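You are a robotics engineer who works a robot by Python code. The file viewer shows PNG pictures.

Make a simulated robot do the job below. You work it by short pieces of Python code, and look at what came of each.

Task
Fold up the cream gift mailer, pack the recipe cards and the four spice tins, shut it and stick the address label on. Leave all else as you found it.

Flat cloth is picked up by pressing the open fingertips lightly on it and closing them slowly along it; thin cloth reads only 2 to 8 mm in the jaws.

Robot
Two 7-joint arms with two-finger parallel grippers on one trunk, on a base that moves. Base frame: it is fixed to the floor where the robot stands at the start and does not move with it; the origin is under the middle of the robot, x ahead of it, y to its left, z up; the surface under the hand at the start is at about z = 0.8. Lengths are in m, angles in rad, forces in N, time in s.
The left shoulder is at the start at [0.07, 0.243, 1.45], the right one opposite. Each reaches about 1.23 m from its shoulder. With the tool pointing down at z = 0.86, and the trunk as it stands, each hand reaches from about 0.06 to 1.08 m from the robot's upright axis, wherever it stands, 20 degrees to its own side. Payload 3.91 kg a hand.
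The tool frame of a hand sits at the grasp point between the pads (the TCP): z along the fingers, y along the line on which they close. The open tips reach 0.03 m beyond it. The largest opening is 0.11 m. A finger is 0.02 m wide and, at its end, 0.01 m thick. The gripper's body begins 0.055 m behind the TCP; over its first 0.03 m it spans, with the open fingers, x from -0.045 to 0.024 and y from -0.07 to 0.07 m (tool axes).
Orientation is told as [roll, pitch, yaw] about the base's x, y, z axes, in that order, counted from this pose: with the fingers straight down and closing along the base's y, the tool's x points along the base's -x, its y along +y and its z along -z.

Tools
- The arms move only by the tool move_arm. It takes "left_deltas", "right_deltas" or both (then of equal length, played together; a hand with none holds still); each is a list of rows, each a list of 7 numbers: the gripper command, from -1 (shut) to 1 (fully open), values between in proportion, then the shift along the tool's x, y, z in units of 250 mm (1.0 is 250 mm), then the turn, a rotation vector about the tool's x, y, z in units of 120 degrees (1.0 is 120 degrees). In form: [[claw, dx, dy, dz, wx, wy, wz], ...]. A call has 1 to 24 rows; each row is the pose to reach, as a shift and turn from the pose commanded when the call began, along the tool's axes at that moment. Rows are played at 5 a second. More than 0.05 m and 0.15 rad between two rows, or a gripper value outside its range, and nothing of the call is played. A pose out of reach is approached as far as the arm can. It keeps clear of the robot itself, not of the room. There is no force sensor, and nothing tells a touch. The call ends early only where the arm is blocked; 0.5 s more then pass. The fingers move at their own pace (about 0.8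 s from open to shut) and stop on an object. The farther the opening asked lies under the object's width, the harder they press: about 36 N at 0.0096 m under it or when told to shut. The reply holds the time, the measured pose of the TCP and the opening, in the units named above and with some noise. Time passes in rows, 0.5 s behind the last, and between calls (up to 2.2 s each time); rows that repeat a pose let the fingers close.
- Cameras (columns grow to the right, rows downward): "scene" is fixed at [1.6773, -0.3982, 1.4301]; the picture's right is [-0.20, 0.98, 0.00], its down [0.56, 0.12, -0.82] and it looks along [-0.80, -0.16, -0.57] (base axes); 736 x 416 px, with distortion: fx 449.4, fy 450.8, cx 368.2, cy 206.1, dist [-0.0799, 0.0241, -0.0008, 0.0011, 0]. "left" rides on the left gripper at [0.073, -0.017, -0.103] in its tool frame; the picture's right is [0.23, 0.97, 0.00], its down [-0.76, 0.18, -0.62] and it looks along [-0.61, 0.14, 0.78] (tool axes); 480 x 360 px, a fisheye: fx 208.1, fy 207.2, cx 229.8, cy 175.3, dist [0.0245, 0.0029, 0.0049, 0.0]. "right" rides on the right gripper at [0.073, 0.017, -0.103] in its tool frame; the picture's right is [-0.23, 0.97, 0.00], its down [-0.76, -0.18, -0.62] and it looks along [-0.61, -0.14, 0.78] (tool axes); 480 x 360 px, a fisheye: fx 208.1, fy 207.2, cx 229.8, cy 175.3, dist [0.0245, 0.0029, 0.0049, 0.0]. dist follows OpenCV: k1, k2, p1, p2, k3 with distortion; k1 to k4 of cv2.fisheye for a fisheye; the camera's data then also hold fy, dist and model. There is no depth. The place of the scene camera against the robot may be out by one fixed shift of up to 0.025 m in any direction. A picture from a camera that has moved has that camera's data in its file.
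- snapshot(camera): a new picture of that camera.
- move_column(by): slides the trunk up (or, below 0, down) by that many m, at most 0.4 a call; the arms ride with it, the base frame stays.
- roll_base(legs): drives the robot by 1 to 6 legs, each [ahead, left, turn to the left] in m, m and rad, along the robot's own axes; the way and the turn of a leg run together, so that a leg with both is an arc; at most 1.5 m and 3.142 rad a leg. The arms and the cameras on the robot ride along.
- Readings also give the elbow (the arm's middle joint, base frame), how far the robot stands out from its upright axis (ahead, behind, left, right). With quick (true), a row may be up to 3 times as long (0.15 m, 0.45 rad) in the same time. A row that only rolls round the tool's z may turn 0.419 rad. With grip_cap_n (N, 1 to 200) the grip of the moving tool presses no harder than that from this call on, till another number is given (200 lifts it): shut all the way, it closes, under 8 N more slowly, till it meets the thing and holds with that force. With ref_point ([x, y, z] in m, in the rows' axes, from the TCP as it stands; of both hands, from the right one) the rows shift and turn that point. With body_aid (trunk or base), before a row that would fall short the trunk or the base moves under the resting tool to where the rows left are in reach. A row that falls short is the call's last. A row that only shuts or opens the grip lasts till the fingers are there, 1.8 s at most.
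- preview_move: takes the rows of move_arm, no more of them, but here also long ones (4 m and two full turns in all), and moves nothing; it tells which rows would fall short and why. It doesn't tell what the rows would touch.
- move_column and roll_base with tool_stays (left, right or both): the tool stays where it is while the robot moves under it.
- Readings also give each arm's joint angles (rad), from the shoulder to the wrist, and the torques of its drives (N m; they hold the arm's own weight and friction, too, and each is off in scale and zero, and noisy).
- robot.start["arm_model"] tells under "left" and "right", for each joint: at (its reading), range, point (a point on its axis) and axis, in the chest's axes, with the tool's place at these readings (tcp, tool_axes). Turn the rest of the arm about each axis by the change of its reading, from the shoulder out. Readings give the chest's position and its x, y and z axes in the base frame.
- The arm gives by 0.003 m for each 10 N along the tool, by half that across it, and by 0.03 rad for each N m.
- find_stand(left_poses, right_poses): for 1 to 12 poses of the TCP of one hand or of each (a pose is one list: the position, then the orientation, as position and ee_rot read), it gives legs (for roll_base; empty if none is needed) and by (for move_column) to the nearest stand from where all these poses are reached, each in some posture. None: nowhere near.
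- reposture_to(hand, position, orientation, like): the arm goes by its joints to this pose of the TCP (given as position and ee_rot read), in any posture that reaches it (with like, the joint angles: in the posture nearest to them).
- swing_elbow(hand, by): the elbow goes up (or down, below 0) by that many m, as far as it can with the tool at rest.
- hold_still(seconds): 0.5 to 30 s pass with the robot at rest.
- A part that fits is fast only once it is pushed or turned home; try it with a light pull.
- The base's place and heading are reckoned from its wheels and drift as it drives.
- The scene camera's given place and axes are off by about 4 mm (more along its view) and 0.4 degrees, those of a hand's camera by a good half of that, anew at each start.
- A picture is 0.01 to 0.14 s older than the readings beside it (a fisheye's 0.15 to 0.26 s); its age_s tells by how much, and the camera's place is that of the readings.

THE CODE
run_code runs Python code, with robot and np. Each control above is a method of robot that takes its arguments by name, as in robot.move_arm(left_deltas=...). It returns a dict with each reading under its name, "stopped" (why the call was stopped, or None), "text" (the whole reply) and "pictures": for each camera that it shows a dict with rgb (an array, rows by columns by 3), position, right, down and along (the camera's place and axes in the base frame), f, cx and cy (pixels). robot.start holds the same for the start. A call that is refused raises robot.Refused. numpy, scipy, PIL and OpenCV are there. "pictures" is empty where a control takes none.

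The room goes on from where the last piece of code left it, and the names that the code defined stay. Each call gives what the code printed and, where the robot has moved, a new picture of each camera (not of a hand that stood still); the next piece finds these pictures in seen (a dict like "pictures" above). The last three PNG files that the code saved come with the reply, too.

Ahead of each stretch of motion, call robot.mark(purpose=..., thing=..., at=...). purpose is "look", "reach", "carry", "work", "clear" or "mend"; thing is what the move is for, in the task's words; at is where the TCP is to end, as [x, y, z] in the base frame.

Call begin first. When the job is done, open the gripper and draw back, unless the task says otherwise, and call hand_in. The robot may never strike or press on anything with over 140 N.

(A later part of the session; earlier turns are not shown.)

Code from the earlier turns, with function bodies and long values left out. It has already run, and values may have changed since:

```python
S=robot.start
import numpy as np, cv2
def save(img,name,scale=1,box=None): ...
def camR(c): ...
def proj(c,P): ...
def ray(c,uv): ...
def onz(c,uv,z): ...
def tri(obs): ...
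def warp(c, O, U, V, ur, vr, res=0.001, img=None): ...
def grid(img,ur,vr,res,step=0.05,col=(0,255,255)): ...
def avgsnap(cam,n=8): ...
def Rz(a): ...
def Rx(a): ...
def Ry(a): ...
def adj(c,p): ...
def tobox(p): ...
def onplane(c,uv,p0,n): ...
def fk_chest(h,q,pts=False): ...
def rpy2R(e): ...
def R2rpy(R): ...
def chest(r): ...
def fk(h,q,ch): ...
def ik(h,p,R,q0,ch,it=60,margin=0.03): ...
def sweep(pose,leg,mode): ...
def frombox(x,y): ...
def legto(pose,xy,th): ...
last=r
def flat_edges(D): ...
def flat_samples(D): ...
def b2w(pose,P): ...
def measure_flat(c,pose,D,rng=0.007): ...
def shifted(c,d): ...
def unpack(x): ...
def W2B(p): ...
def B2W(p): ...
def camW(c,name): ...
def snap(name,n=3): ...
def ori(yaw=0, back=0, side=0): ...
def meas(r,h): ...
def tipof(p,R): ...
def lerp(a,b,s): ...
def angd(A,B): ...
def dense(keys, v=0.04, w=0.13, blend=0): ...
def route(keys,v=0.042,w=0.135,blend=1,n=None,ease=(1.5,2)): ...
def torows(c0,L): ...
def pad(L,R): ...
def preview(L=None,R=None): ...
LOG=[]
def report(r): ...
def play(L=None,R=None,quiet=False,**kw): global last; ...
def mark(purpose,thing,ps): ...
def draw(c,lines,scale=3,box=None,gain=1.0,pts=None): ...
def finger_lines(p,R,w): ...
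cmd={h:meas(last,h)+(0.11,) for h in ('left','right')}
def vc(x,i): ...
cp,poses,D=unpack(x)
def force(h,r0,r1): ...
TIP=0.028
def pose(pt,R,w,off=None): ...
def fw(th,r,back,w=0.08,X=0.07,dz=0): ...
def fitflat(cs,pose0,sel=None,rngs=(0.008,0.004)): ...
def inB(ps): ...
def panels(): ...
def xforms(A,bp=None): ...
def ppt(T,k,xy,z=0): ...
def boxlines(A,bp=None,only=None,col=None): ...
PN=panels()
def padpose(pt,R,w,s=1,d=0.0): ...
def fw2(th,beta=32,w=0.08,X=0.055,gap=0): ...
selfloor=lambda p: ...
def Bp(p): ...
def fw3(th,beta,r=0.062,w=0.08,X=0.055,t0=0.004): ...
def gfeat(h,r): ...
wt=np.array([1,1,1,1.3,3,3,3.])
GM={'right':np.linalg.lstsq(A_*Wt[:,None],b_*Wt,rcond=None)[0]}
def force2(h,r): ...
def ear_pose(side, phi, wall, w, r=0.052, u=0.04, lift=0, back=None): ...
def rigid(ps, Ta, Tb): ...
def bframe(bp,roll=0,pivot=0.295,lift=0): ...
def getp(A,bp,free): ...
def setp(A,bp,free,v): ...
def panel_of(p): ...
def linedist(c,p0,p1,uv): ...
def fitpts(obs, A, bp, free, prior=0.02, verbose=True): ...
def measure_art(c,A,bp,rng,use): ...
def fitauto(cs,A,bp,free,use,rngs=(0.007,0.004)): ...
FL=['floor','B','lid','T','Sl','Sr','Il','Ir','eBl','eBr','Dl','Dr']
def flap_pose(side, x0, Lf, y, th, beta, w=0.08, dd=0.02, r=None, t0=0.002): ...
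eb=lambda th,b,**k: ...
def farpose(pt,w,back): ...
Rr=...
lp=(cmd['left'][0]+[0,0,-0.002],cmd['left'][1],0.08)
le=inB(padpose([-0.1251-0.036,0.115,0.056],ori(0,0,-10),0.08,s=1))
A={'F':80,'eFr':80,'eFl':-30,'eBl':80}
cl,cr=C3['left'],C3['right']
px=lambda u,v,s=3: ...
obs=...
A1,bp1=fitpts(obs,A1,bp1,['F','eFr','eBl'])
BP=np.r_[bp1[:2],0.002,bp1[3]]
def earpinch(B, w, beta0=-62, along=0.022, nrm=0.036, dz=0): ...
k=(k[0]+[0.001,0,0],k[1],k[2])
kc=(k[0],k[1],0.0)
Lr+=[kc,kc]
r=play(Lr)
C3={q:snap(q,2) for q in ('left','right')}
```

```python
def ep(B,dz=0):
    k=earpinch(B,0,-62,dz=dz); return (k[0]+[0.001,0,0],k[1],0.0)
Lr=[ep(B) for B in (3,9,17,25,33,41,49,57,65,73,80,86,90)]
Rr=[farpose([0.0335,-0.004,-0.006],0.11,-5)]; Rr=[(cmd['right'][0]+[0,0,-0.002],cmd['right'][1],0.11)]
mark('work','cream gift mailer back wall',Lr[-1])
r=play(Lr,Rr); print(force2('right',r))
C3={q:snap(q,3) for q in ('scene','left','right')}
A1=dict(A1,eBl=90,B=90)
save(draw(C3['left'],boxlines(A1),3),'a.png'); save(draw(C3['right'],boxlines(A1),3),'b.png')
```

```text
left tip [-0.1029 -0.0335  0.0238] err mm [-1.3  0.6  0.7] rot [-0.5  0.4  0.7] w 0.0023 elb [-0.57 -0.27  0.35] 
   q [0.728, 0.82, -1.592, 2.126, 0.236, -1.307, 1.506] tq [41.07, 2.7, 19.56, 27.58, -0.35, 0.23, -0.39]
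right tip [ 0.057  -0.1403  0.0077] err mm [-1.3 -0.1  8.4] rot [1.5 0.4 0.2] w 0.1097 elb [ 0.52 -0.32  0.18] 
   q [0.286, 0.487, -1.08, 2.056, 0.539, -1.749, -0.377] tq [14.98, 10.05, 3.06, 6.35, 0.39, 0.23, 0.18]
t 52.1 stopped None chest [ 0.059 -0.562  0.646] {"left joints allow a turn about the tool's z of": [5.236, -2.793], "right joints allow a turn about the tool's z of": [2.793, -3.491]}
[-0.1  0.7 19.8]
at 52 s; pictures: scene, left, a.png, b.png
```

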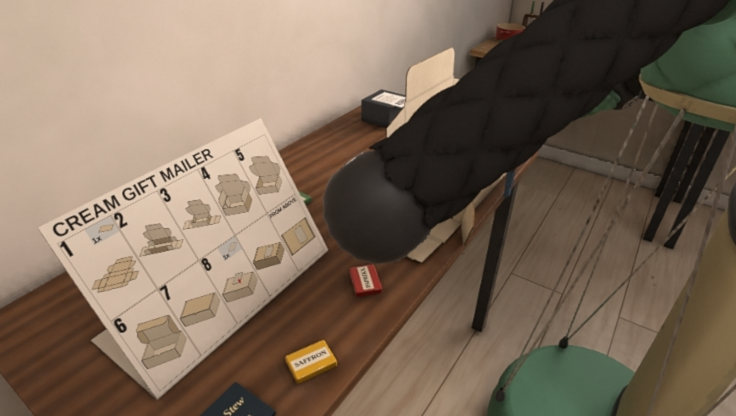

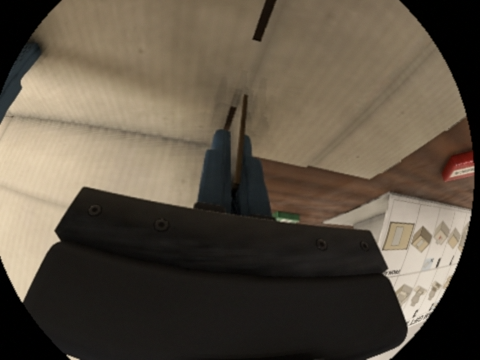

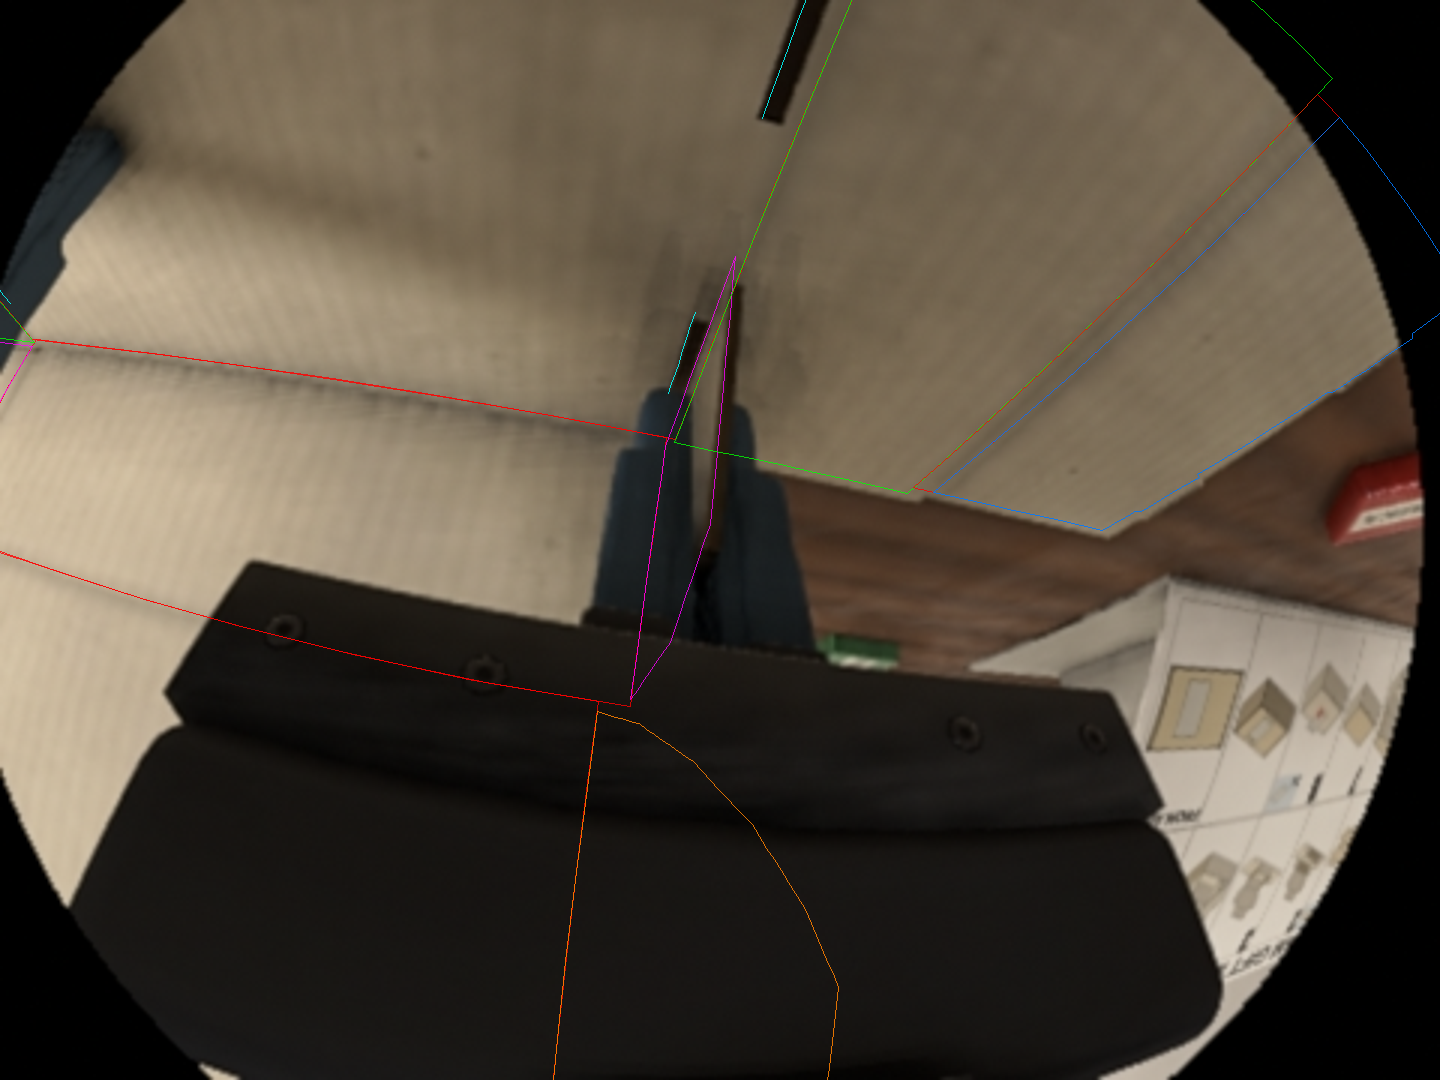

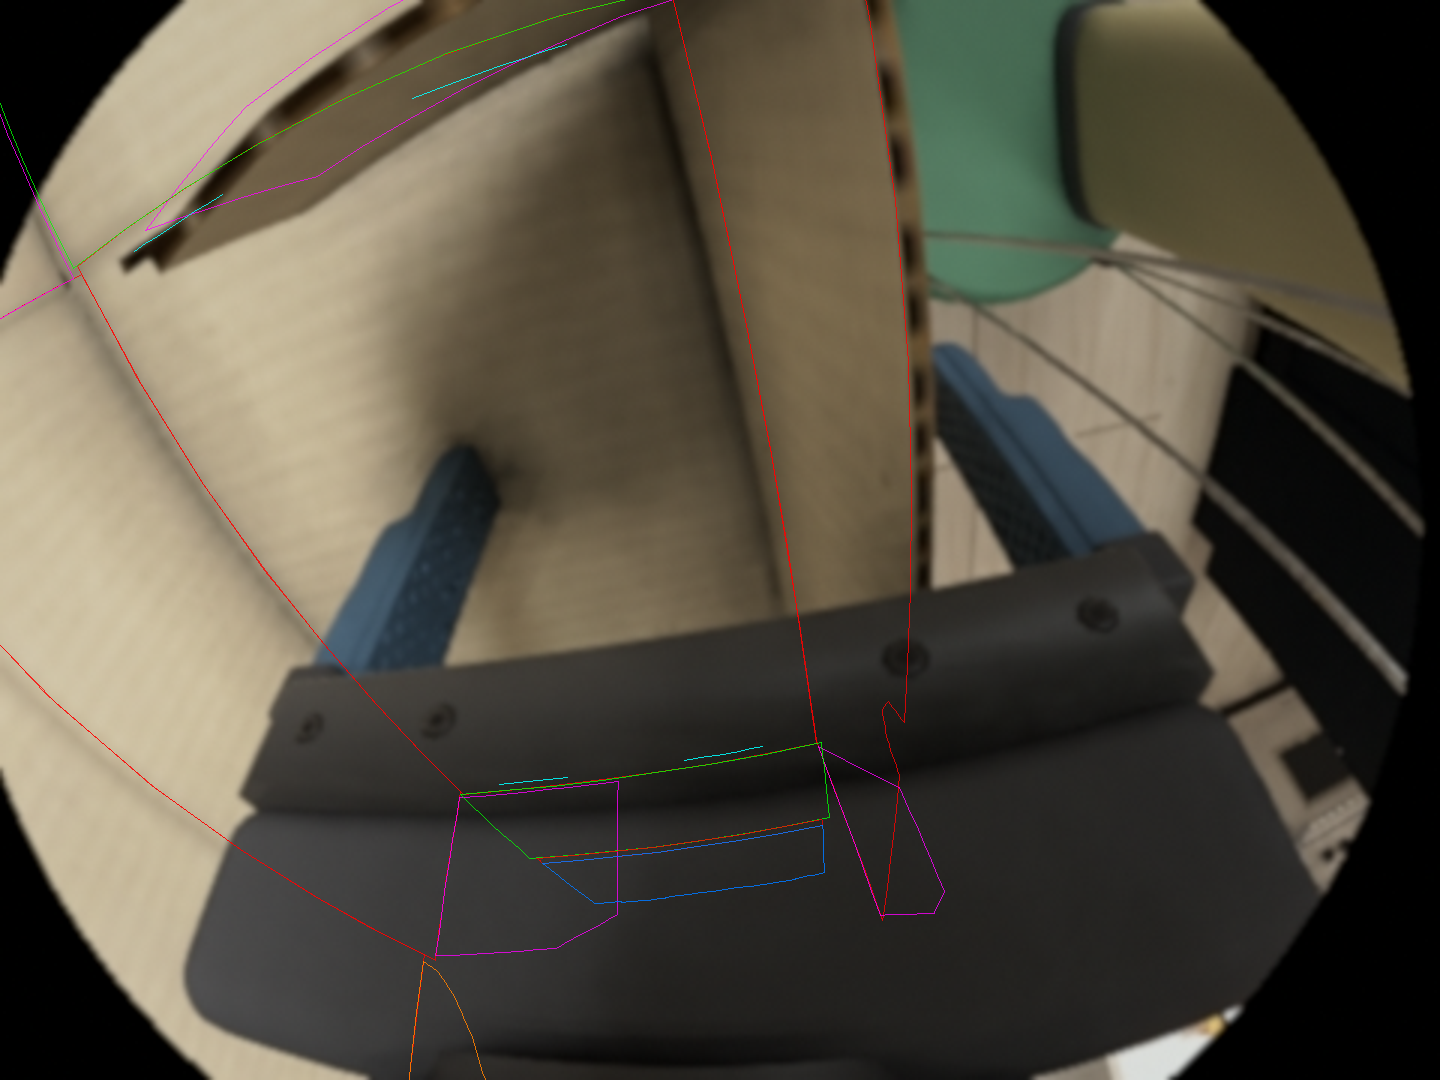

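```python
lib7=r'''
def gparts(h,w):
    cy=-0.017 if h=='left' else 0.017; a=w/2+0.001; e=max(0.06,w/2+0.018); B={}
    for s,n in ((1,'+'),(-1,'-')):
        B['tip'+n]=((0,s*(a+0.0055),0.014),(0.01,0.0055,0.014)); B['fin'+n]=((0,s*(a+0.008),-0.0275),(0.01,0.008,0.0275))
    B['rail']=((0,0,-0.065),(0.024,e,0.01)); B['mot']=((-0.0225,0,-0.075),(0.0225,0.02,0.02)); B['body']=((0,0,-0.094),(0.028,0.06,0.019))
    B['neck']=((0,0,-0.136),(0.036,0.036,0.024)); B['cam']=((0.082,cy,-0.114),(0.019,0.017,0.019)); B['arm']=((0.055,cy,-0.135),(0.03,0.008,0.008))
    return B
def gdist(h,ps,P):
    Q=(P-ps[0])@ps[1]; out={}
    for k,(c,hs) in gparts(h,ps[2]).items():
        d=np.abs(Q-c)-hs; out[k]=float((np.linalg.norm(np.maximum(d,0),axis=1)+np.minimum(d.max(1),0)).min())
    out['ball']=float(np.linalg.norm(Q-[0,0,-0.19],axis=1).min()-0.047); return out
def gpoints(h,ps):
    L=[]
    for k,(c,hs) in gparts(h,ps[2]).items():
        g=np.stack(np.meshgrid(*[np.linspace(-x,x,max(2,int(x/0.005)+1)) for x in hs]),-1).reshape(-1,3); L.append(g+c)
    v=np.random.RandomState(0).randn(400,3); L.append(v/np.linalg.norm(v,axis=1)[:,None]*0.047+[0,0,-0.19])
    return np.vstack(L)@ps[1].T+ps[0]
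def _fill(poly,st=0.004):
    poly=np.array(poly); lo,hi=poly.min(0),poly.max(0)
    g=np.stack(np.meshgrid(np.arange(lo[0],hi[0],st),np.arange(lo[1],hi[1],st)),-1).reshape(-1,2)
    m=[cv2.pointPolygonTest((poly*1000).astype(np.float32),(float(x*1000),float(y*1000)),False)>=0 for x,y in g]
    e=np.vstack([np.linspace(a,b,int(np.linalg.norm(b-a)/0.003)+2) for a,b in zip(poly,np.roll(poly,-1,0))])
    return np.vstack([g[m],e])
PF={k:_fill(v[3]) for k,v in PN.items()}
def _box(lo,hi,st=0.006): 
    g=np.stack(np.meshgrid(*[np.linspace(a,b,int((b-a)/st)+2) for a,b in zip(lo,hi)]),-1).reshape(-1,3)
    return g[((np.abs(g-lo)<1e-9)|(np.abs(g-hi)<1e-9)).any(1)]
_s=np.linspace(0,1,50)
ENV={'disp':_box(np.array([0.2,0.26,0]),np.array([0.32,0.385,0.08])),
     'board':np.array([[x,0.025+0.16*s,0.265*s] for x in np.linspace(-0.79,-0.352,70) for s in _s]+[[-0.352,0.025+0.2*s,0.002] for s in _s]),
     'wall':np.array([[x,0.44,z] for x in np.linspace(-0.6,0.6,60) for z in np.linspace(0,0.6,30)])}
def clear(h,ps,A,bp=None,other=None,lim=0.012,skip=()):
    T=xforms(A,bp); O={k:ppt(T,k,PF[k]) for k in PN if k not in skip}; O.update(ENV)
    if other is not None: O['other']=gpoints('left' if h=='right' else 'right',other)
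    out=[]
    for k,P in O.items():
        d=gdist(h,ps,P); j=min(d,key=d.get)
        if d[j]<(0.03 if k in ENV or k=='other' else lim): out.append('%s/%s %.0f'%(k,j,d[j]*1000))
    G=gpoints(h,ps); G=G[(G[:,1]>-0.184+0.028*G[:,0])&(G[:,0]<0.375)]
    if len(G) and G[:,2].min()<lim: out.append('table %.0f'%(G[:,2].min()*1000))
    return out
'''
open('lib7.py','w').write(lib7); exec(lib7)
A1,bp1=fitauto([C3['scene'],C3['left']],A1,BP,['x','y','w'],['floor','Sl','Il','T'])
BP=np.r_[bp1[:2],0.002,bp1[3]]
def backear(phi,side=1,r=0.056,z=0.048,gap=0):
    f=np.radians(phi); d=np.array([side*np.cos(f),-np.sin(f),0]); m=np.array([side*np.sin(f),np.cos(f),0])
    sd=np.interp(phi,[-20,25,75,120,160],[50,50,25,10,6]); bk=np.interp(phi,[-20,15,60,120,160],[0,0,10,22,27])
    R=ori(0,bk,side*sd); s=0.01*abs(R[:,0]@m)+0.009*abs(R[:,1]@m)+0.0015+gap
    return inB(pose(np.array([side*D['wx'],D['fy'],z])+r*d+s*m,R,0.0))
r0=cmd['right']; r1=(r0[0]+[0,0,0.05],r0[1],0.11); r2=(r0[0]+[0.03,0.01,0.115],ori(75,-3,5),0.09)
r3=inB(pose([0.215,0.04,0.095],ori(20,0,40),0.02)); r4=inB(pose([0.232,0.098,0.06],ori(0,0,50),0.0)); r5=backear(-6)
app=route([r0,r1,r2,r3,r4,r5],v=0.04,blend=0.8,ease=(1,0.6))
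for p in app: print(tipof(*p[:2]).round(3),clear('right',p,A1,other=cmd['left']))
phis=[8,28,50,72,94,116,136,152,162]
for f in phis: print(f,clear('right',backear(f),dict(A1,eBr=f),other=cmd['left']))
preview(R=app+[backear(f) for f in phis])
```

```text
auto [14, 33] 0.52 [ 0.0218 -0.0713  0.002   0.0289] {'F': 83.2, 'eFr': 98.5, 'eFl': -30, 'eBl': 90, 'B': 90}
[ 0.058 -0.141  0.019] ['floor/tip- 11']
[ 0.062 -0.14   0.055] []
[ 0.073 -0.135  0.084] []
[ 0.086 -0.129  0.109] []
[ 0.103 -0.119  0.112] []
[ 0.12  -0.107  0.109] []
[ 0.138 -0.095  0.107] []
[ 0.156 -0.083  0.104] []
[ 0.174 -0.07   0.102] []
[ 0.192 -0.057  0.1  ] []
[ 0.21  -0.044  0.098] []
[ 0.227 -0.031  0.096] []
[ 0.238 -0.014  0.088] []
[0.244 0.005 0.077] []
[0.248 0.025 0.065] []
[0.225 0.033 0.054] ['eBr/tip+ 7']
[0.198 0.033 0.048] ['eBr/tip+ 8']
8 ['eBr/tip+ 2']
28 ['eBr/tip+ 2']
50 ['eBr/tip+ 1']
72 ['eBr/tip+ 0']
94 ['eBr/tip+ -1']
116 ['eBr/tip+ 0']
136 ['eBr/tip+ 1']
152 ['eBr/tip+ 1']
162 ['eBr/tip+ 1']
every row is in reach
at 52 s; pictures: scene
```

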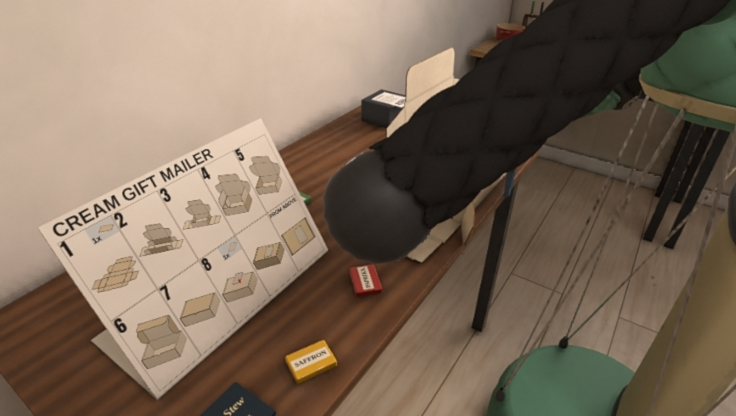

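```python
BP=np.array([0.0237,-0.077,0.002,0.018]); lh=ep(91,dz=-0.006)
BP=np.array([0.0228,-0.076,0.002,0.018])
r3=inB(pose([0.215,0.04,0.095],ori(20,0,40),0.02)); r4=inB(pose([0.232,0.102,0.06],ori(0,0,50),0.0)); r5=backear(-10)
app=[r0]+route([r0,r1,r2,r3,r4,r5],v=0.04,blend=0.8,ease=(1,1))
mark('reach','cream gift mailer ear',r5)
r=play([lerp(cmd['left'],lh,0.6),lh],app); print(force2('right',r))
C3={q:snap(q,3) for q in ('scene','left','right')}
save(draw(C3['left'],boxlines(A1),2),'a.png'); save(draw(C3['right'],boxlines(A1),3),'b.png')
```

```text
left tip [-0.1017 -0.035   0.0187] err mm [-0.4 -0.4  2.2] rot [-0.5  0.1  0.1] w 0.0023 elb [-0.57 -0.26  0.35] 
   q [0.726, 0.82, -1.609, 2.121, 0.202, -1.288, 1.518] tq [36.58, 6.99, 17.7, 20.52, -0.31, -0.55, -0.2]
right tip [0.1968 0.0305 0.0453] err mm [-2.3  0.3 -2.6] rot [-0.4 -0.2 -0. ] w 0.0 elb [ 0.57 -0.43  0.19] 
   q [0.03, 0.553, -0.339, 1.833, 1.332, -1.285, 0.361] tq [20.91, 19.11, 8.56, 15.16, 0.75, 0.53, 0.02]
t 56.2 stopped None chest [ 0.062 -0.56   0.648] {"left joints allow a turn about the tool's z of": [5.236, -2.793], "right joints allow a turn about the tool's z of": [2.967, -3.316]}
[-0.5  0.1 -0.3]
at 56 s; pictures: scene, right, left, a.png, b.png
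```

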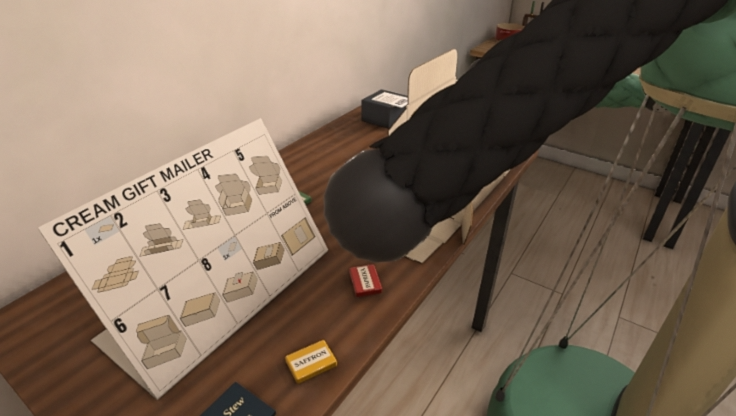

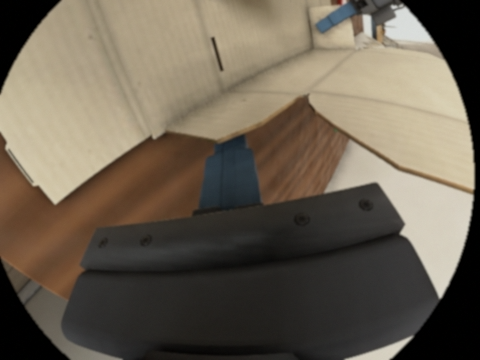

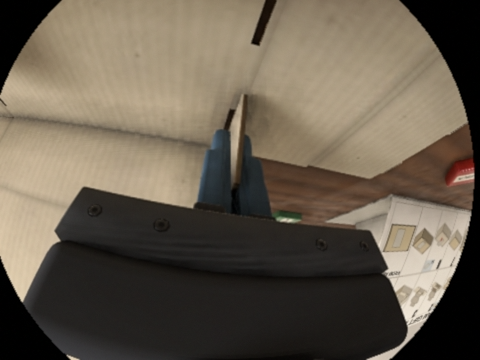

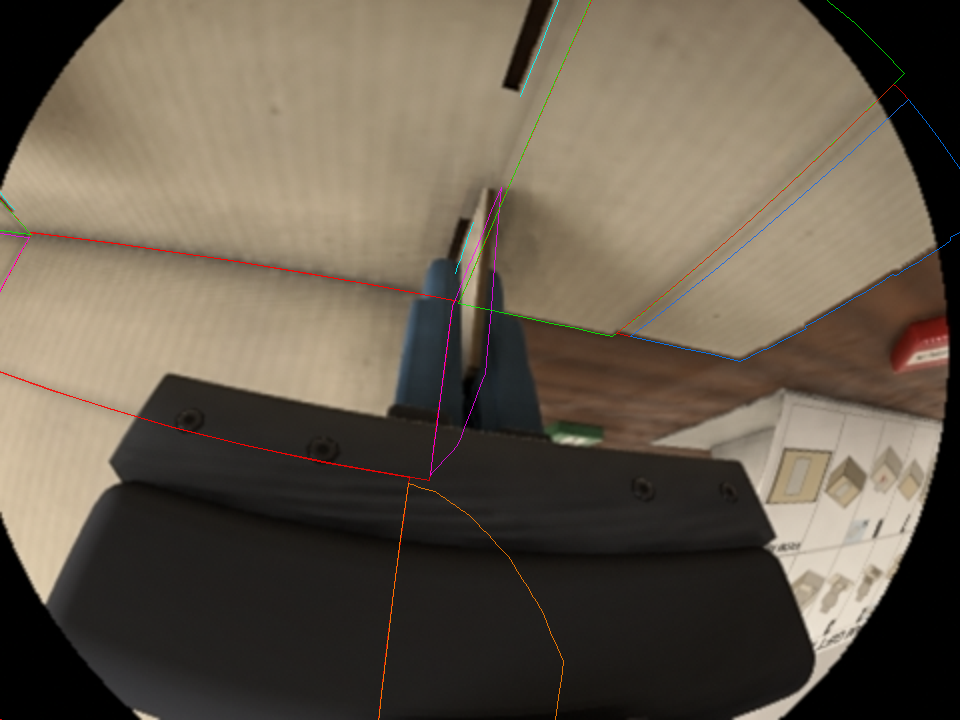

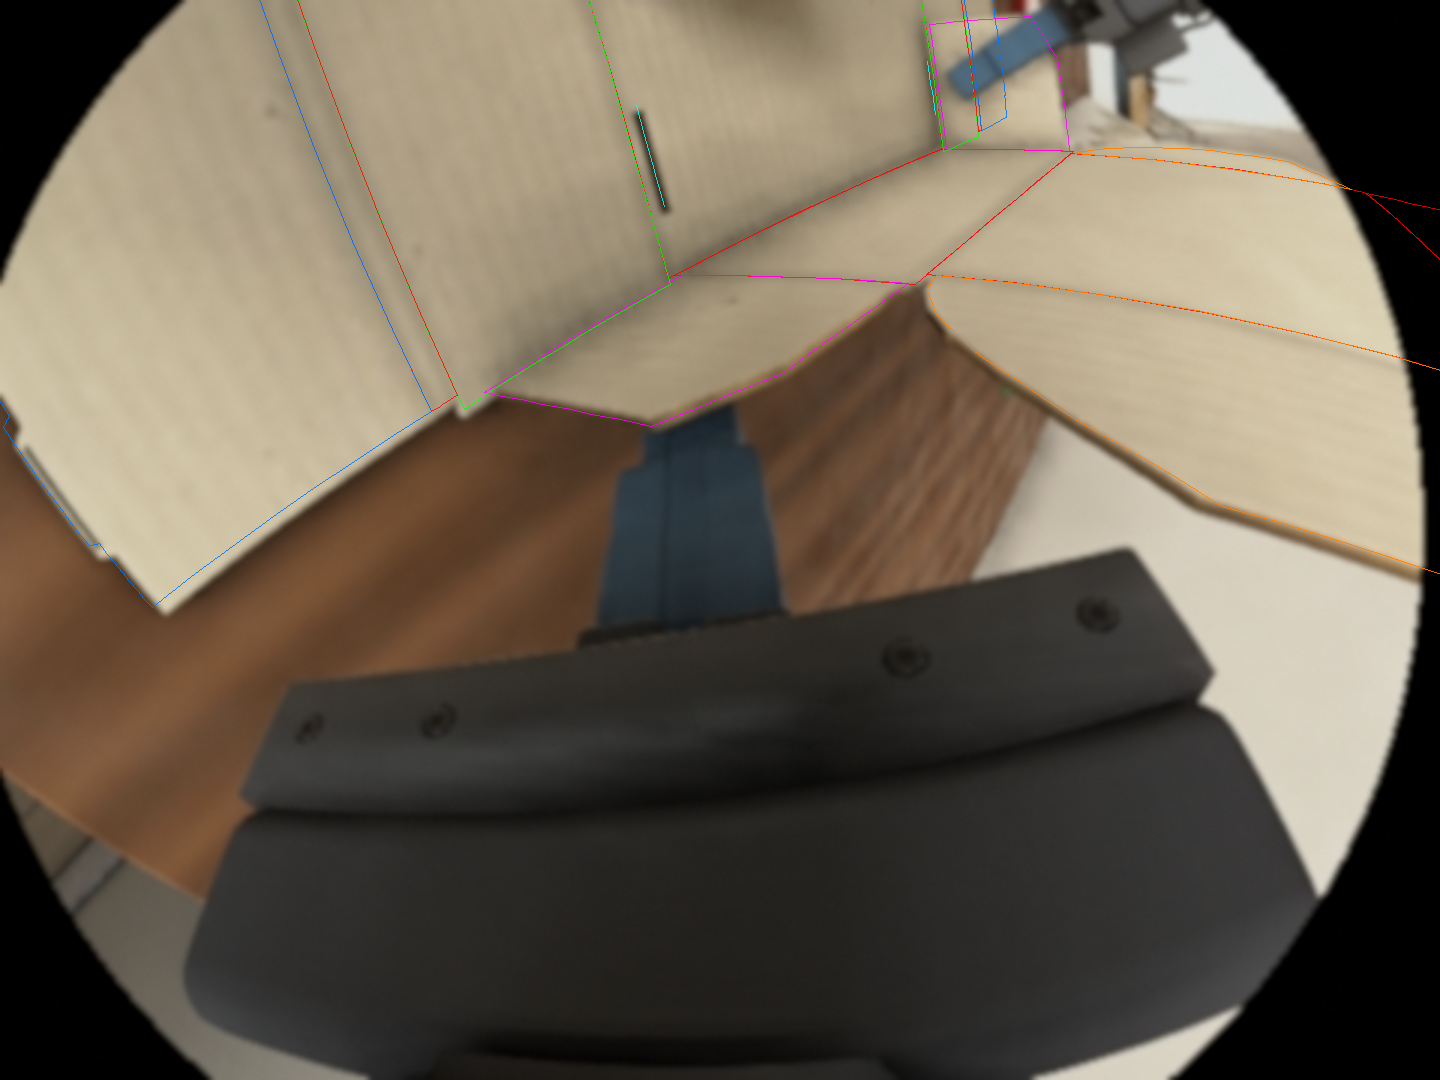

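```python
lh=(cmd['left'][0]+[0,0,-0.003],cmd['left'][1],0.0)
phis=[6,24,42,58,74,92,110,128,144,156,163]
Rr=[backear(f) for f in phis]
print(max(angd(a[1],b[1]) for a,b in zip([cmd['right']]+Rr,Rr)))
Rr=route([cmd['right']]+Rr,v=0.02,w=0.14,blend=0,ease=(1,1.5))
mark('work','cream gift mailer ear',Rr[-1])
r=play([lh],Rr); print(force2('right',r))
C3={q:snap(q,2) for q in ('left','right')}
save(np.hstack([draw(C3[k],boxlines(dict(A1,eBr=163)),1.6) for k in ('left','right')]),'b.png')
```

```text
0.16393152335464697
!!! STOP clock: 59.0
left_position: [0.772, -0.4602, 0.8459]
left_ee_rot: [0.015, -0.49, -1.994]
left_grip_width: 0.0052
left_joint angles: [0.724, 0.836, -1.585, 2.11, 0.229, -1.307, 1.538]
left_joint torques: [31.06, -1.45, 13.44, 27.7, 1.02, 1.22, -0.99]
left_elbow: [1.2789, -0.4731, 1.1581]
right_position: [0.559, -0.3357, 0.8948]
right_ee_rot: [0.328, -0.469, -2.156]
right_grip_width: 0.0
right_joint angles: [-0.072, 0.48, -0.599, 2.204, 0.208, -1.29, 0.834]
right_joint torques: [13.44, 2.46, -1.71, 13.65, 1.17, 1.92, -0.11]
right_elbow: [0.4098, 0.2386, 0.9596]
left joints allow a turn about the tool's z of: [5.236, -2.793]
right joints allow a turn about the tool's z of: [1.396, -5.411]
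trunk travel left (down, up): [-0.896, 0.044]
robot x, y, heading: [0.8632, 0.0951, -2.02]
stands out: [0.561, 0.27, 0.699, 0.567]
chest position: [0.8614, 0.0854, 1.4492]
chest axes: [[-0.4351, -0.9004, -0.005], [0.9004, -0.4351, -0.0005], [-0.0017, -0.0048, 1.0]]
stopped in row 12 (right hand): the arm was blocked; the commanded pose is now the measured one
left tip [-0.1212 -0.0267  0.0185] err mm [-18.8   8.1   5.1] rot [-1.   0.7  3.6] w 0.0052 elb [-0.57 -0.27  0.36] 
   q [0.724, 0.836, -1.585, 2.11, 0.229, -1.307, 1.538] tq [31.06, -1.45, 13.44, 27.7, 1.02, 1.22, -0.99]
right tip [ 0.1189 -0.0351  0.0685] err mm [ 26.9 -13.4  19.3] rot [ 0.7 10.7  2.4] w 0.0 elb [ 0.53 -0.48  0.16] 
   q [-0.072, 0.48, -0.599, 2.204, 0.208, -1.29, 0.834] tq [13.44, 2.46, -1.71, 13.65, 1.17, 1.92, -0.11]
t 59.0 stopped stopped in row 12 (right hand): the arm was blocked; the commanded pose is now the measured one chest [ 0.061 -0.562  0.646] {"left joints allow a turn about the tool's z of": [5.236, -2.793], "right joints allow a turn about the tool's z of": [1.396, -5.411], 'stopped in row 12 (right hand)': 'the arm was blocked; the commanded pose is now the measured one'}
Traceback (most recent call last):
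  File "code40", line 8, in <module>
    r=play([lh],Rr); print(force2('right',r))
RuntimeError: stopped
at 59 s; pictures: scene, right, left
```

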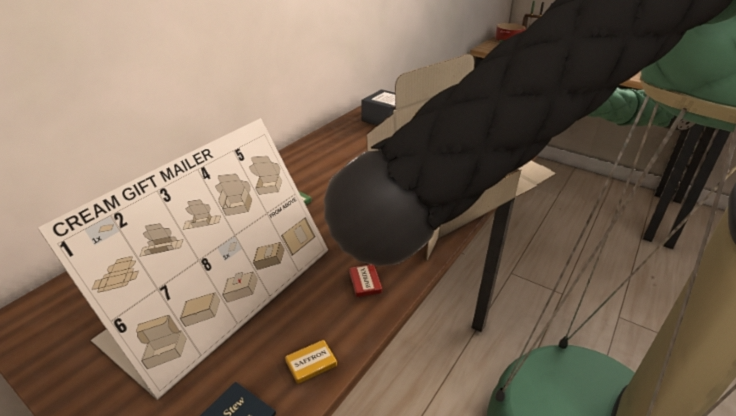

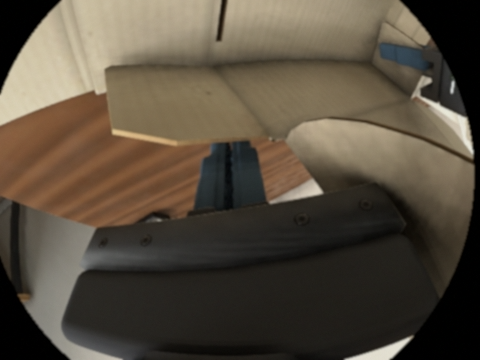

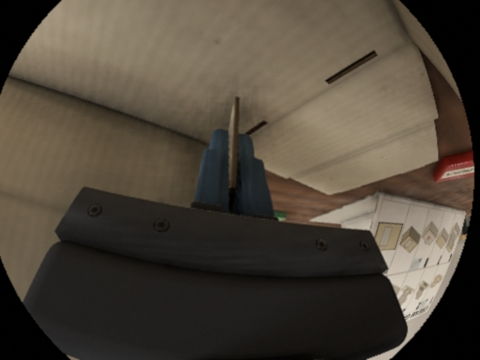

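```python
print(force2('right',last))
cmd['right']=meas(last,'right')+(0.0,)
C3={q:snap(q,3) for q in ('scene','left','right')}
save(C3['scene']['rgb']*1.2,'a.png',5,(320,30,600,300)); save(C3['left']['rgb']*1.3,'b.png',3); save(C3['right']['rgb']*1.3,'c.png',3)
```

```text
[14.5 -5.9  9.1]
at 59 s; pictures: a.png, b.png, c.png
```

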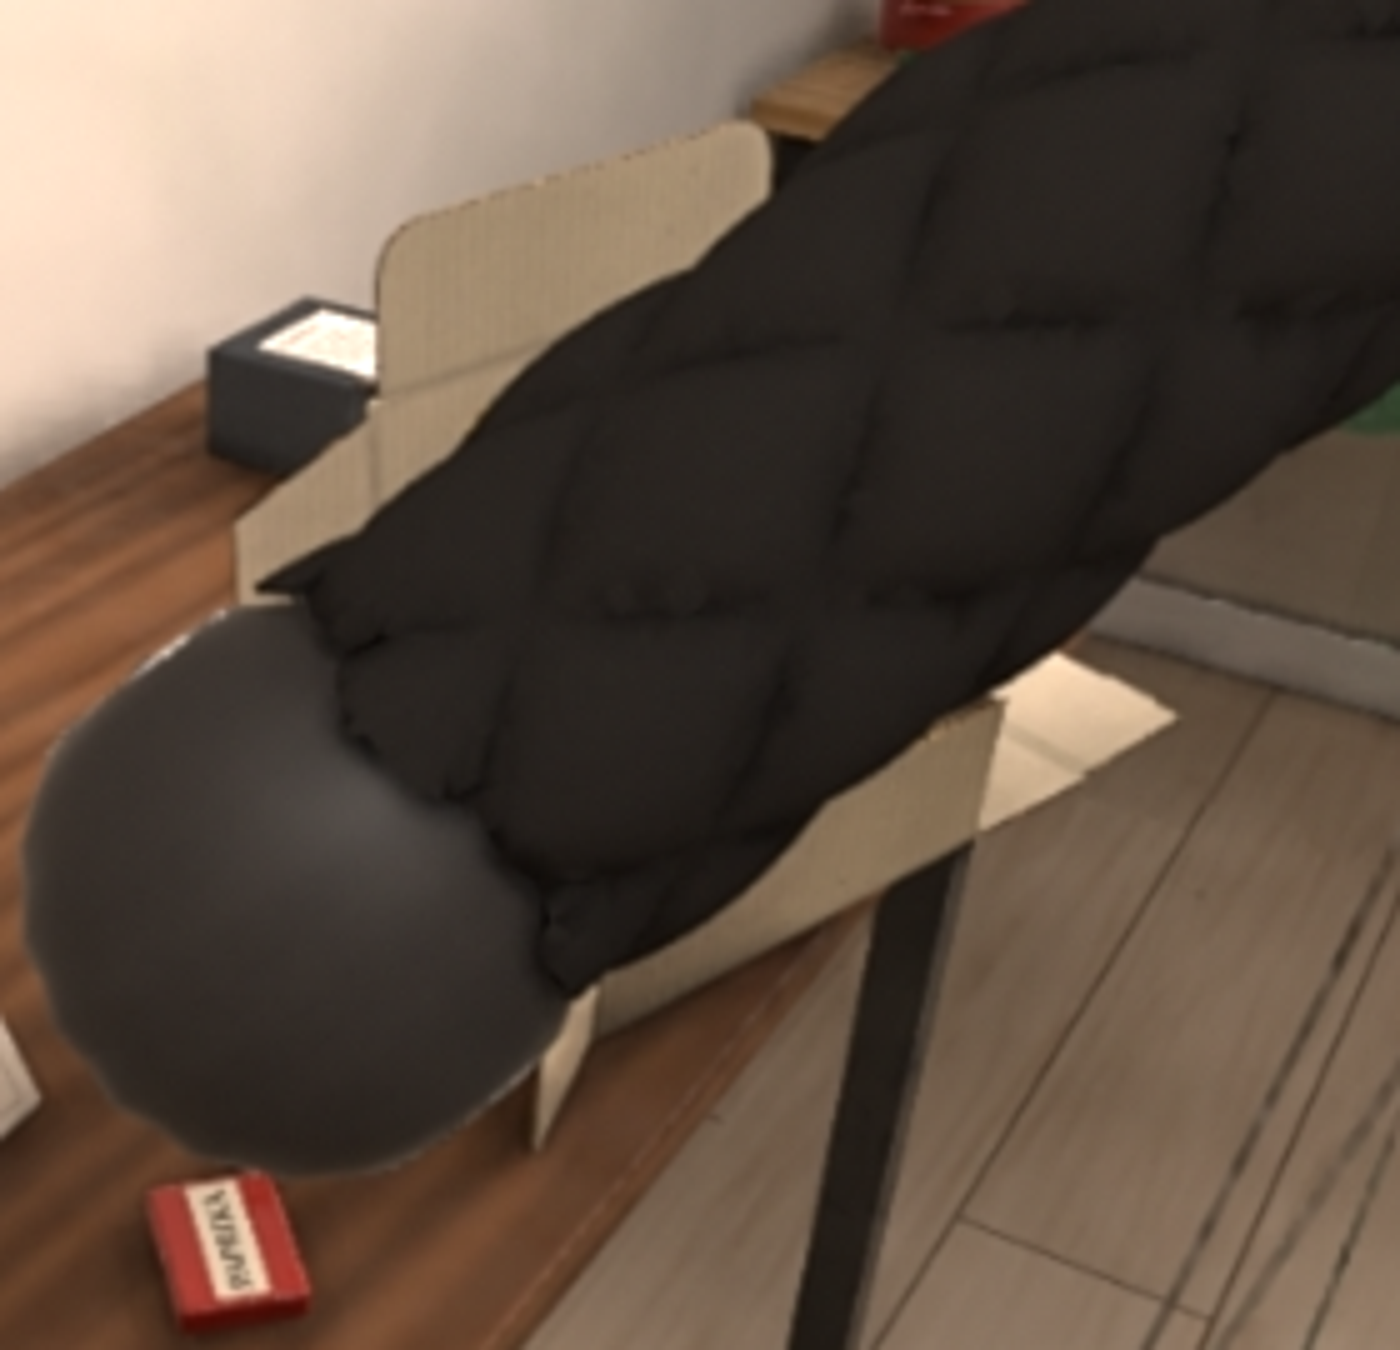

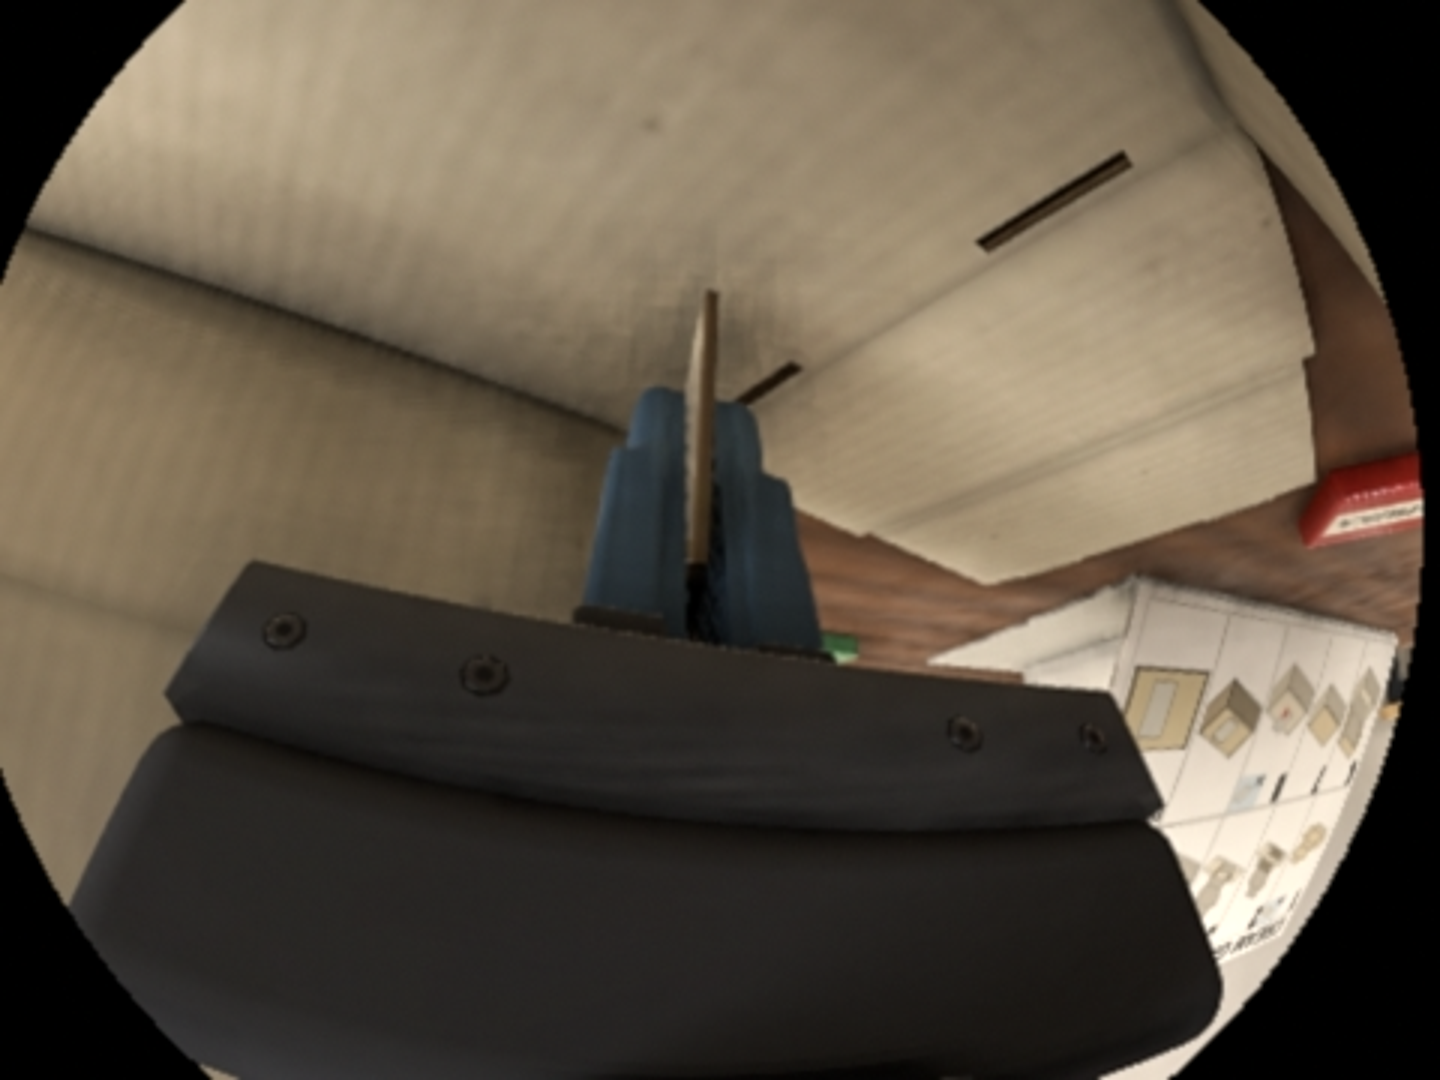

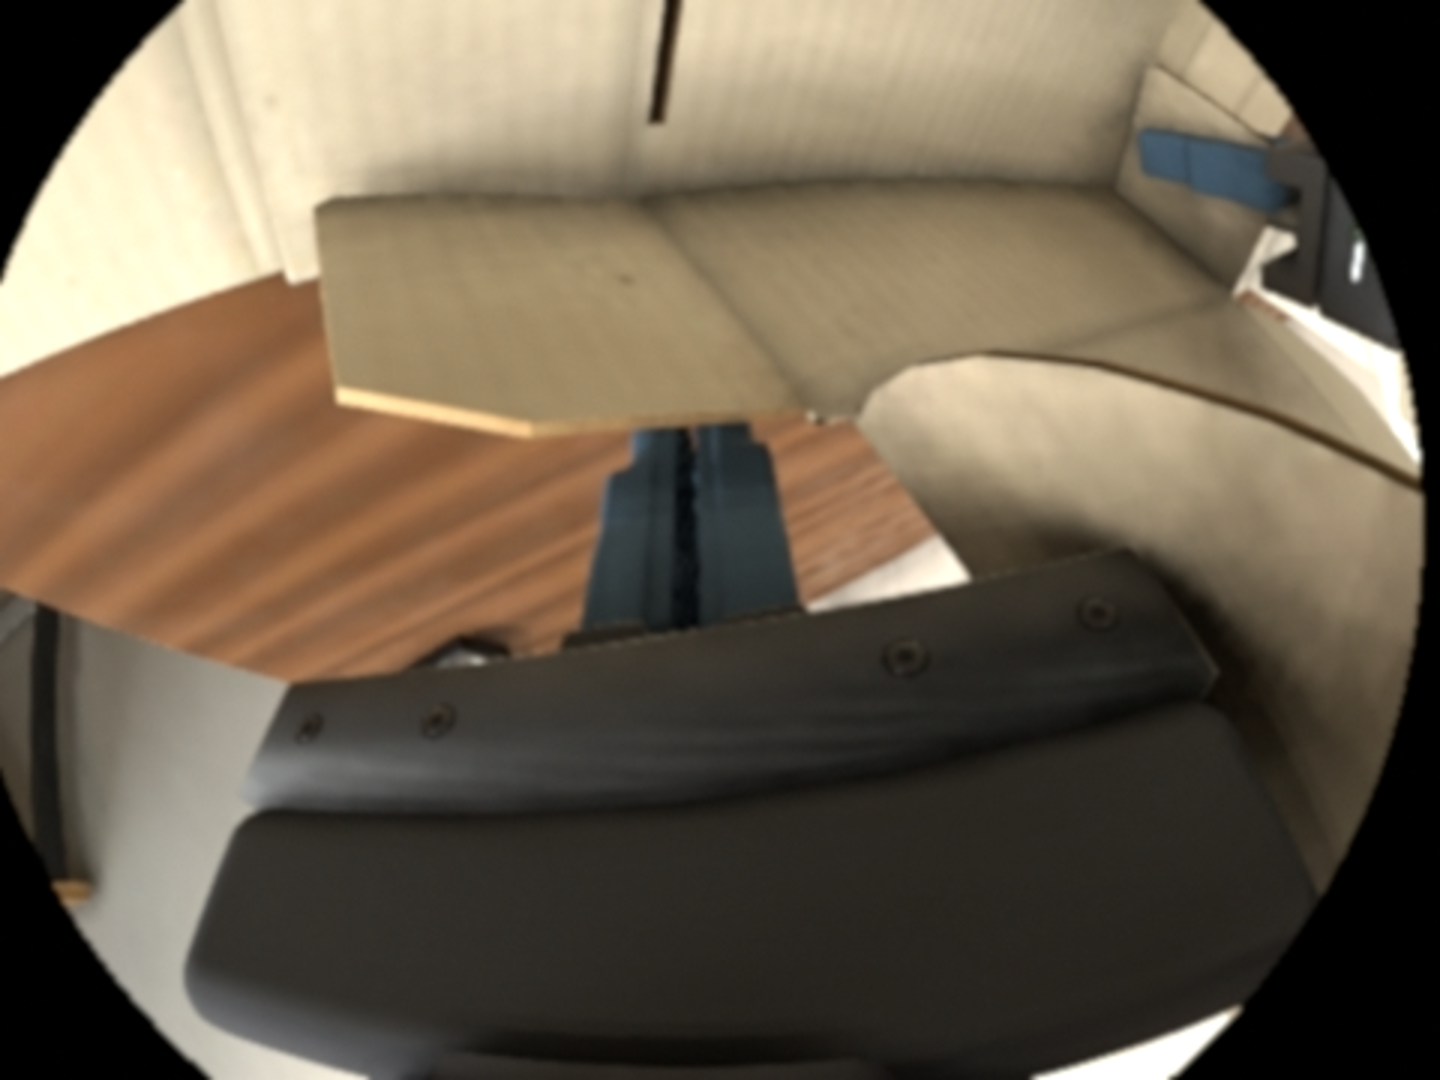

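```python
cl,cr,cs=C3['left'],C3['right'],C3['scene']; sp=lambda u,v:(320+u/5-0.5,30+v/5-0.5)
obs=[(cl,'floor',(-0.1216,-0.059),px(1128,158)),(cl,'floor',(-0.1216,-0.026),px(982,247)),(cl,'floor',(-0.1216,0.026),px(799,367)),(cl,'Sl',(-0.208,-0.0832),px(1313,353)),(cl,'Il',(-0.2953,0.076),px(990,585)),
 (cr,'floor',(0.1216,0.059),px(656,123)),(cr,'Sr',(0.208,0.0832),px(288,283)),(cr,'eBr',(0.2024,0.0845),px(316,207)),(cr,'eBr',(0.2024,0.144),px(337,395)),(cr,'eBr',(0.178,0.1565),px(532,431)),(cr,'B',(-0.1251,0.0813),px(1117,187)),(cr,'B',(-0.1251,0.161),px(1235,298)),
 (cs,'Ir',(0.2953,-0.076),sp(1180,715)),(cs,'F',(0.1251,-0.162),sp(1003,700)),(cs,'F',(0.1251,-0.0813),sp(977,835)),(cs,'lid',(-0.117,0.3212),sp(370,402)),(cs,'Dl',(-0.189,0.29),sp(237,522)),(cs,'T',((-0.05,0.3972),(0.05,0.3972)),sp(560,178)),
 (cr,'Dr',(0.189,0.234),px(1420,483))]
A1,bp1=fitpts(obs,dict(A1,eBr=12,Dr=60,eBl=115),np.array([-0.04,-0.12,0.002,-0.45]),['x','y','z','w','ry','rx','B','lid','eBr','Dr','F'])
BP=bp1.copy()
Lfree=[S]+[LOG[i][1] for i in (0,1)]+[r_ for c_,r_ in LOG if r_['clock'] in (39.5,45.8,49.1)]
A_=np.vstack([np.c_[gfeat('left',r_)[0],np.eye(7)] for r_ in Lfree]); b_=np.concatenate([r_['left_joint torques'] for r_ in Lfree]); Wt=np.tile(wt,len(Lfree))
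GM['left']=np.linalg.lstsq(A_*Wt[:,None],b_*Wt,rcond=None)[0]; print(GM['left'],np.abs(A_@GM['left']-b_).max())
for c_,r_ in LOG[-5:]: print(r_['clock'],force2('left',r_))
print(clear('right',cmd['right'],A1))
save(np.hstack([draw(C3[k],boxlines(A1),1.6) for k in ('left','right')]),'b.png')
```

```text
res [ -2.4   1.1  -1.9   1.1   0.4  -0.7   3.1  -3.4   2.6  -5.5  -2.8  -0.7   7.7  -2.8   1.5  -1.3   0.1   0.2 -10.3   0.7   1.4   0.6  -0.    3.   -2.4  -0.4
   0.3  -0.5  -2.3  -0.5   0.3   0.9  -0.5  -0.   -0.4   0.5   0.1] [-0.0343 -0.1026  0.0062 -0.2994] {'F': 83.5, 'eFr': 98.5, 'eFl': -30, 'eBl': 115, 'B': 88.3, 'eBr': 14.0, 'Dr': 90.7, 'ry': -2.4, 'rx': -1.4, 'lid': 4.8}
[ 4.723   3.5455  1.1956  5.9803 -1.6636  0.6661  4.1765  0.3066 -0.6678 -0.2335] 2.7203285465490623
45.8 [-0.7 -0.4  0.4]
49.1 [ 1.6 -1.2  0.1]
52.1 [ -4.1   3.2 -12.6]
56.2 [-0.5 -1.6 -0. ]
59.0 [-10.8   7.8  -1.6]
['B/fin+ 4', 'lid/rail 0', 'eBr/tip+ 4', 'Dr/rail -5']
at 59 s; pictures: b.png
```

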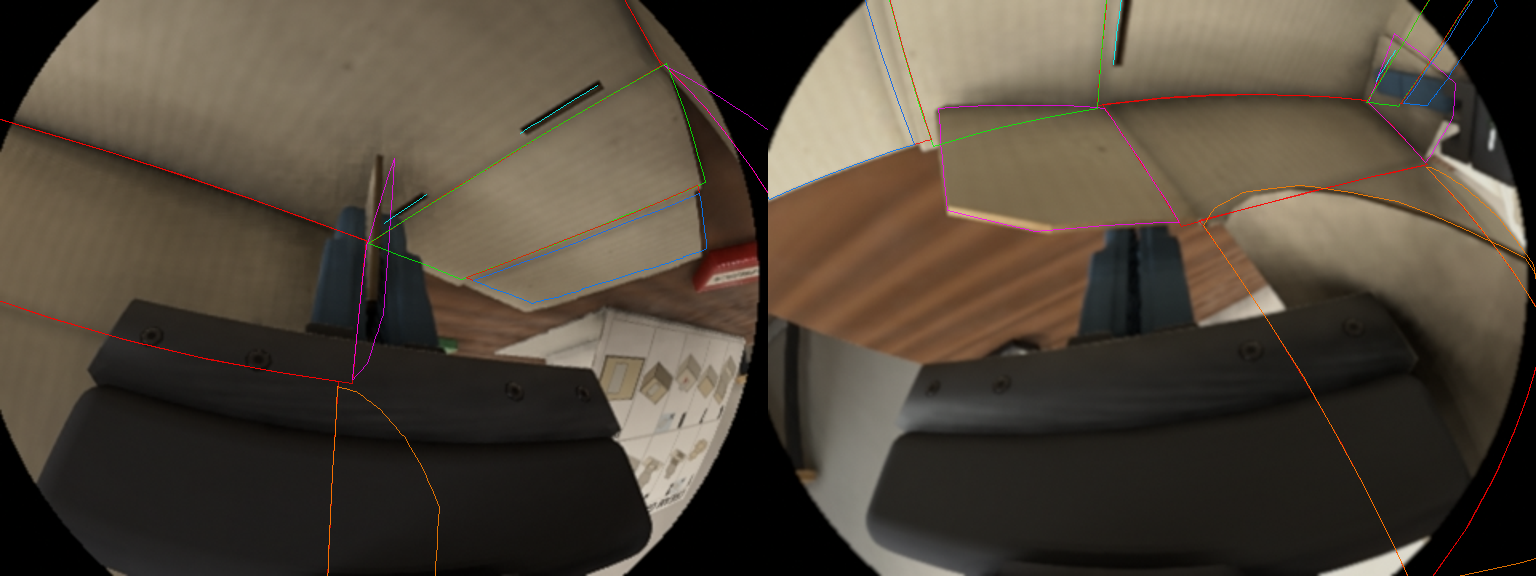

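```python
ex=np.array([np.cos(BP[3]),np.sin(BP[3]),0]); ey=np.array([-ex[1],ex[0],0])
r0=cmd['right']; k1=(r0[0]+0.03*ex+0.008*ey,r0[1],0.0); k2=(r0[0]+0.125*ex+0.004*ey+[0,0,0.01],r0[1],0.02)
Rr=route([r0,k1,k2],v=0.028)
print(clear('right',k2,dict(A1,Dr=45)))
mark('mend','cream gift mailer',k2)
r=play(R=Rr); print(force2('right',r),force2('left',r))
C3={q:snap(q,3) for q in ('scene','left','right')}
A1.update(Dr=48,lid=0,eBr=5,rx=0,ry=0,eBl=107); BP[2]=0.002
save(draw(C3['left'],boxlines(A1),3),'a.png'); save(draw(C3['right'],boxlines(A1),3),'b.png'); save(draw(C3['scene'],boxlines(A1),5,(320,30,600,300)),'c.png')
```

```text
[]
left tip [-0.1177 -0.0298  0.0177] err mm [-15.7   5.1   4.3] rot [-1.1  0.7  2.3] w 0.0024 elb [-0.57 -0.27  0.36] 
   q [0.724, 0.834, -1.592, 2.11, 0.225, -1.299, 1.525] tq [36.57, 7.43, 17.21, 19.74, -0.25, -0.66, -0.4]
right tip [ 0.2349 -0.0694  0.0815] err mm [-6.  -1.   3.6] rot [-0.8 -2.9 -0.6] w 0.02 elb [ 0.63 -0.53  0.22] 
   q [-0.206, 0.686, -0.461, 2.306, 0.319, -1.236, 0.831] tq [9.53, 19.12, 6.21, 15.39, 0.02, 0.64, 0.02]
t 61.5 stopped None chest [ 0.062 -0.563  0.648] {"right joints allow a turn about the tool's z of": [1.92, -5.236]}
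[ 0.3 -0.6  0.3] [-0.4 -1.7  1.2]
at 61 s; pictures: scene, right, left, a.png, b.png, c.png
```

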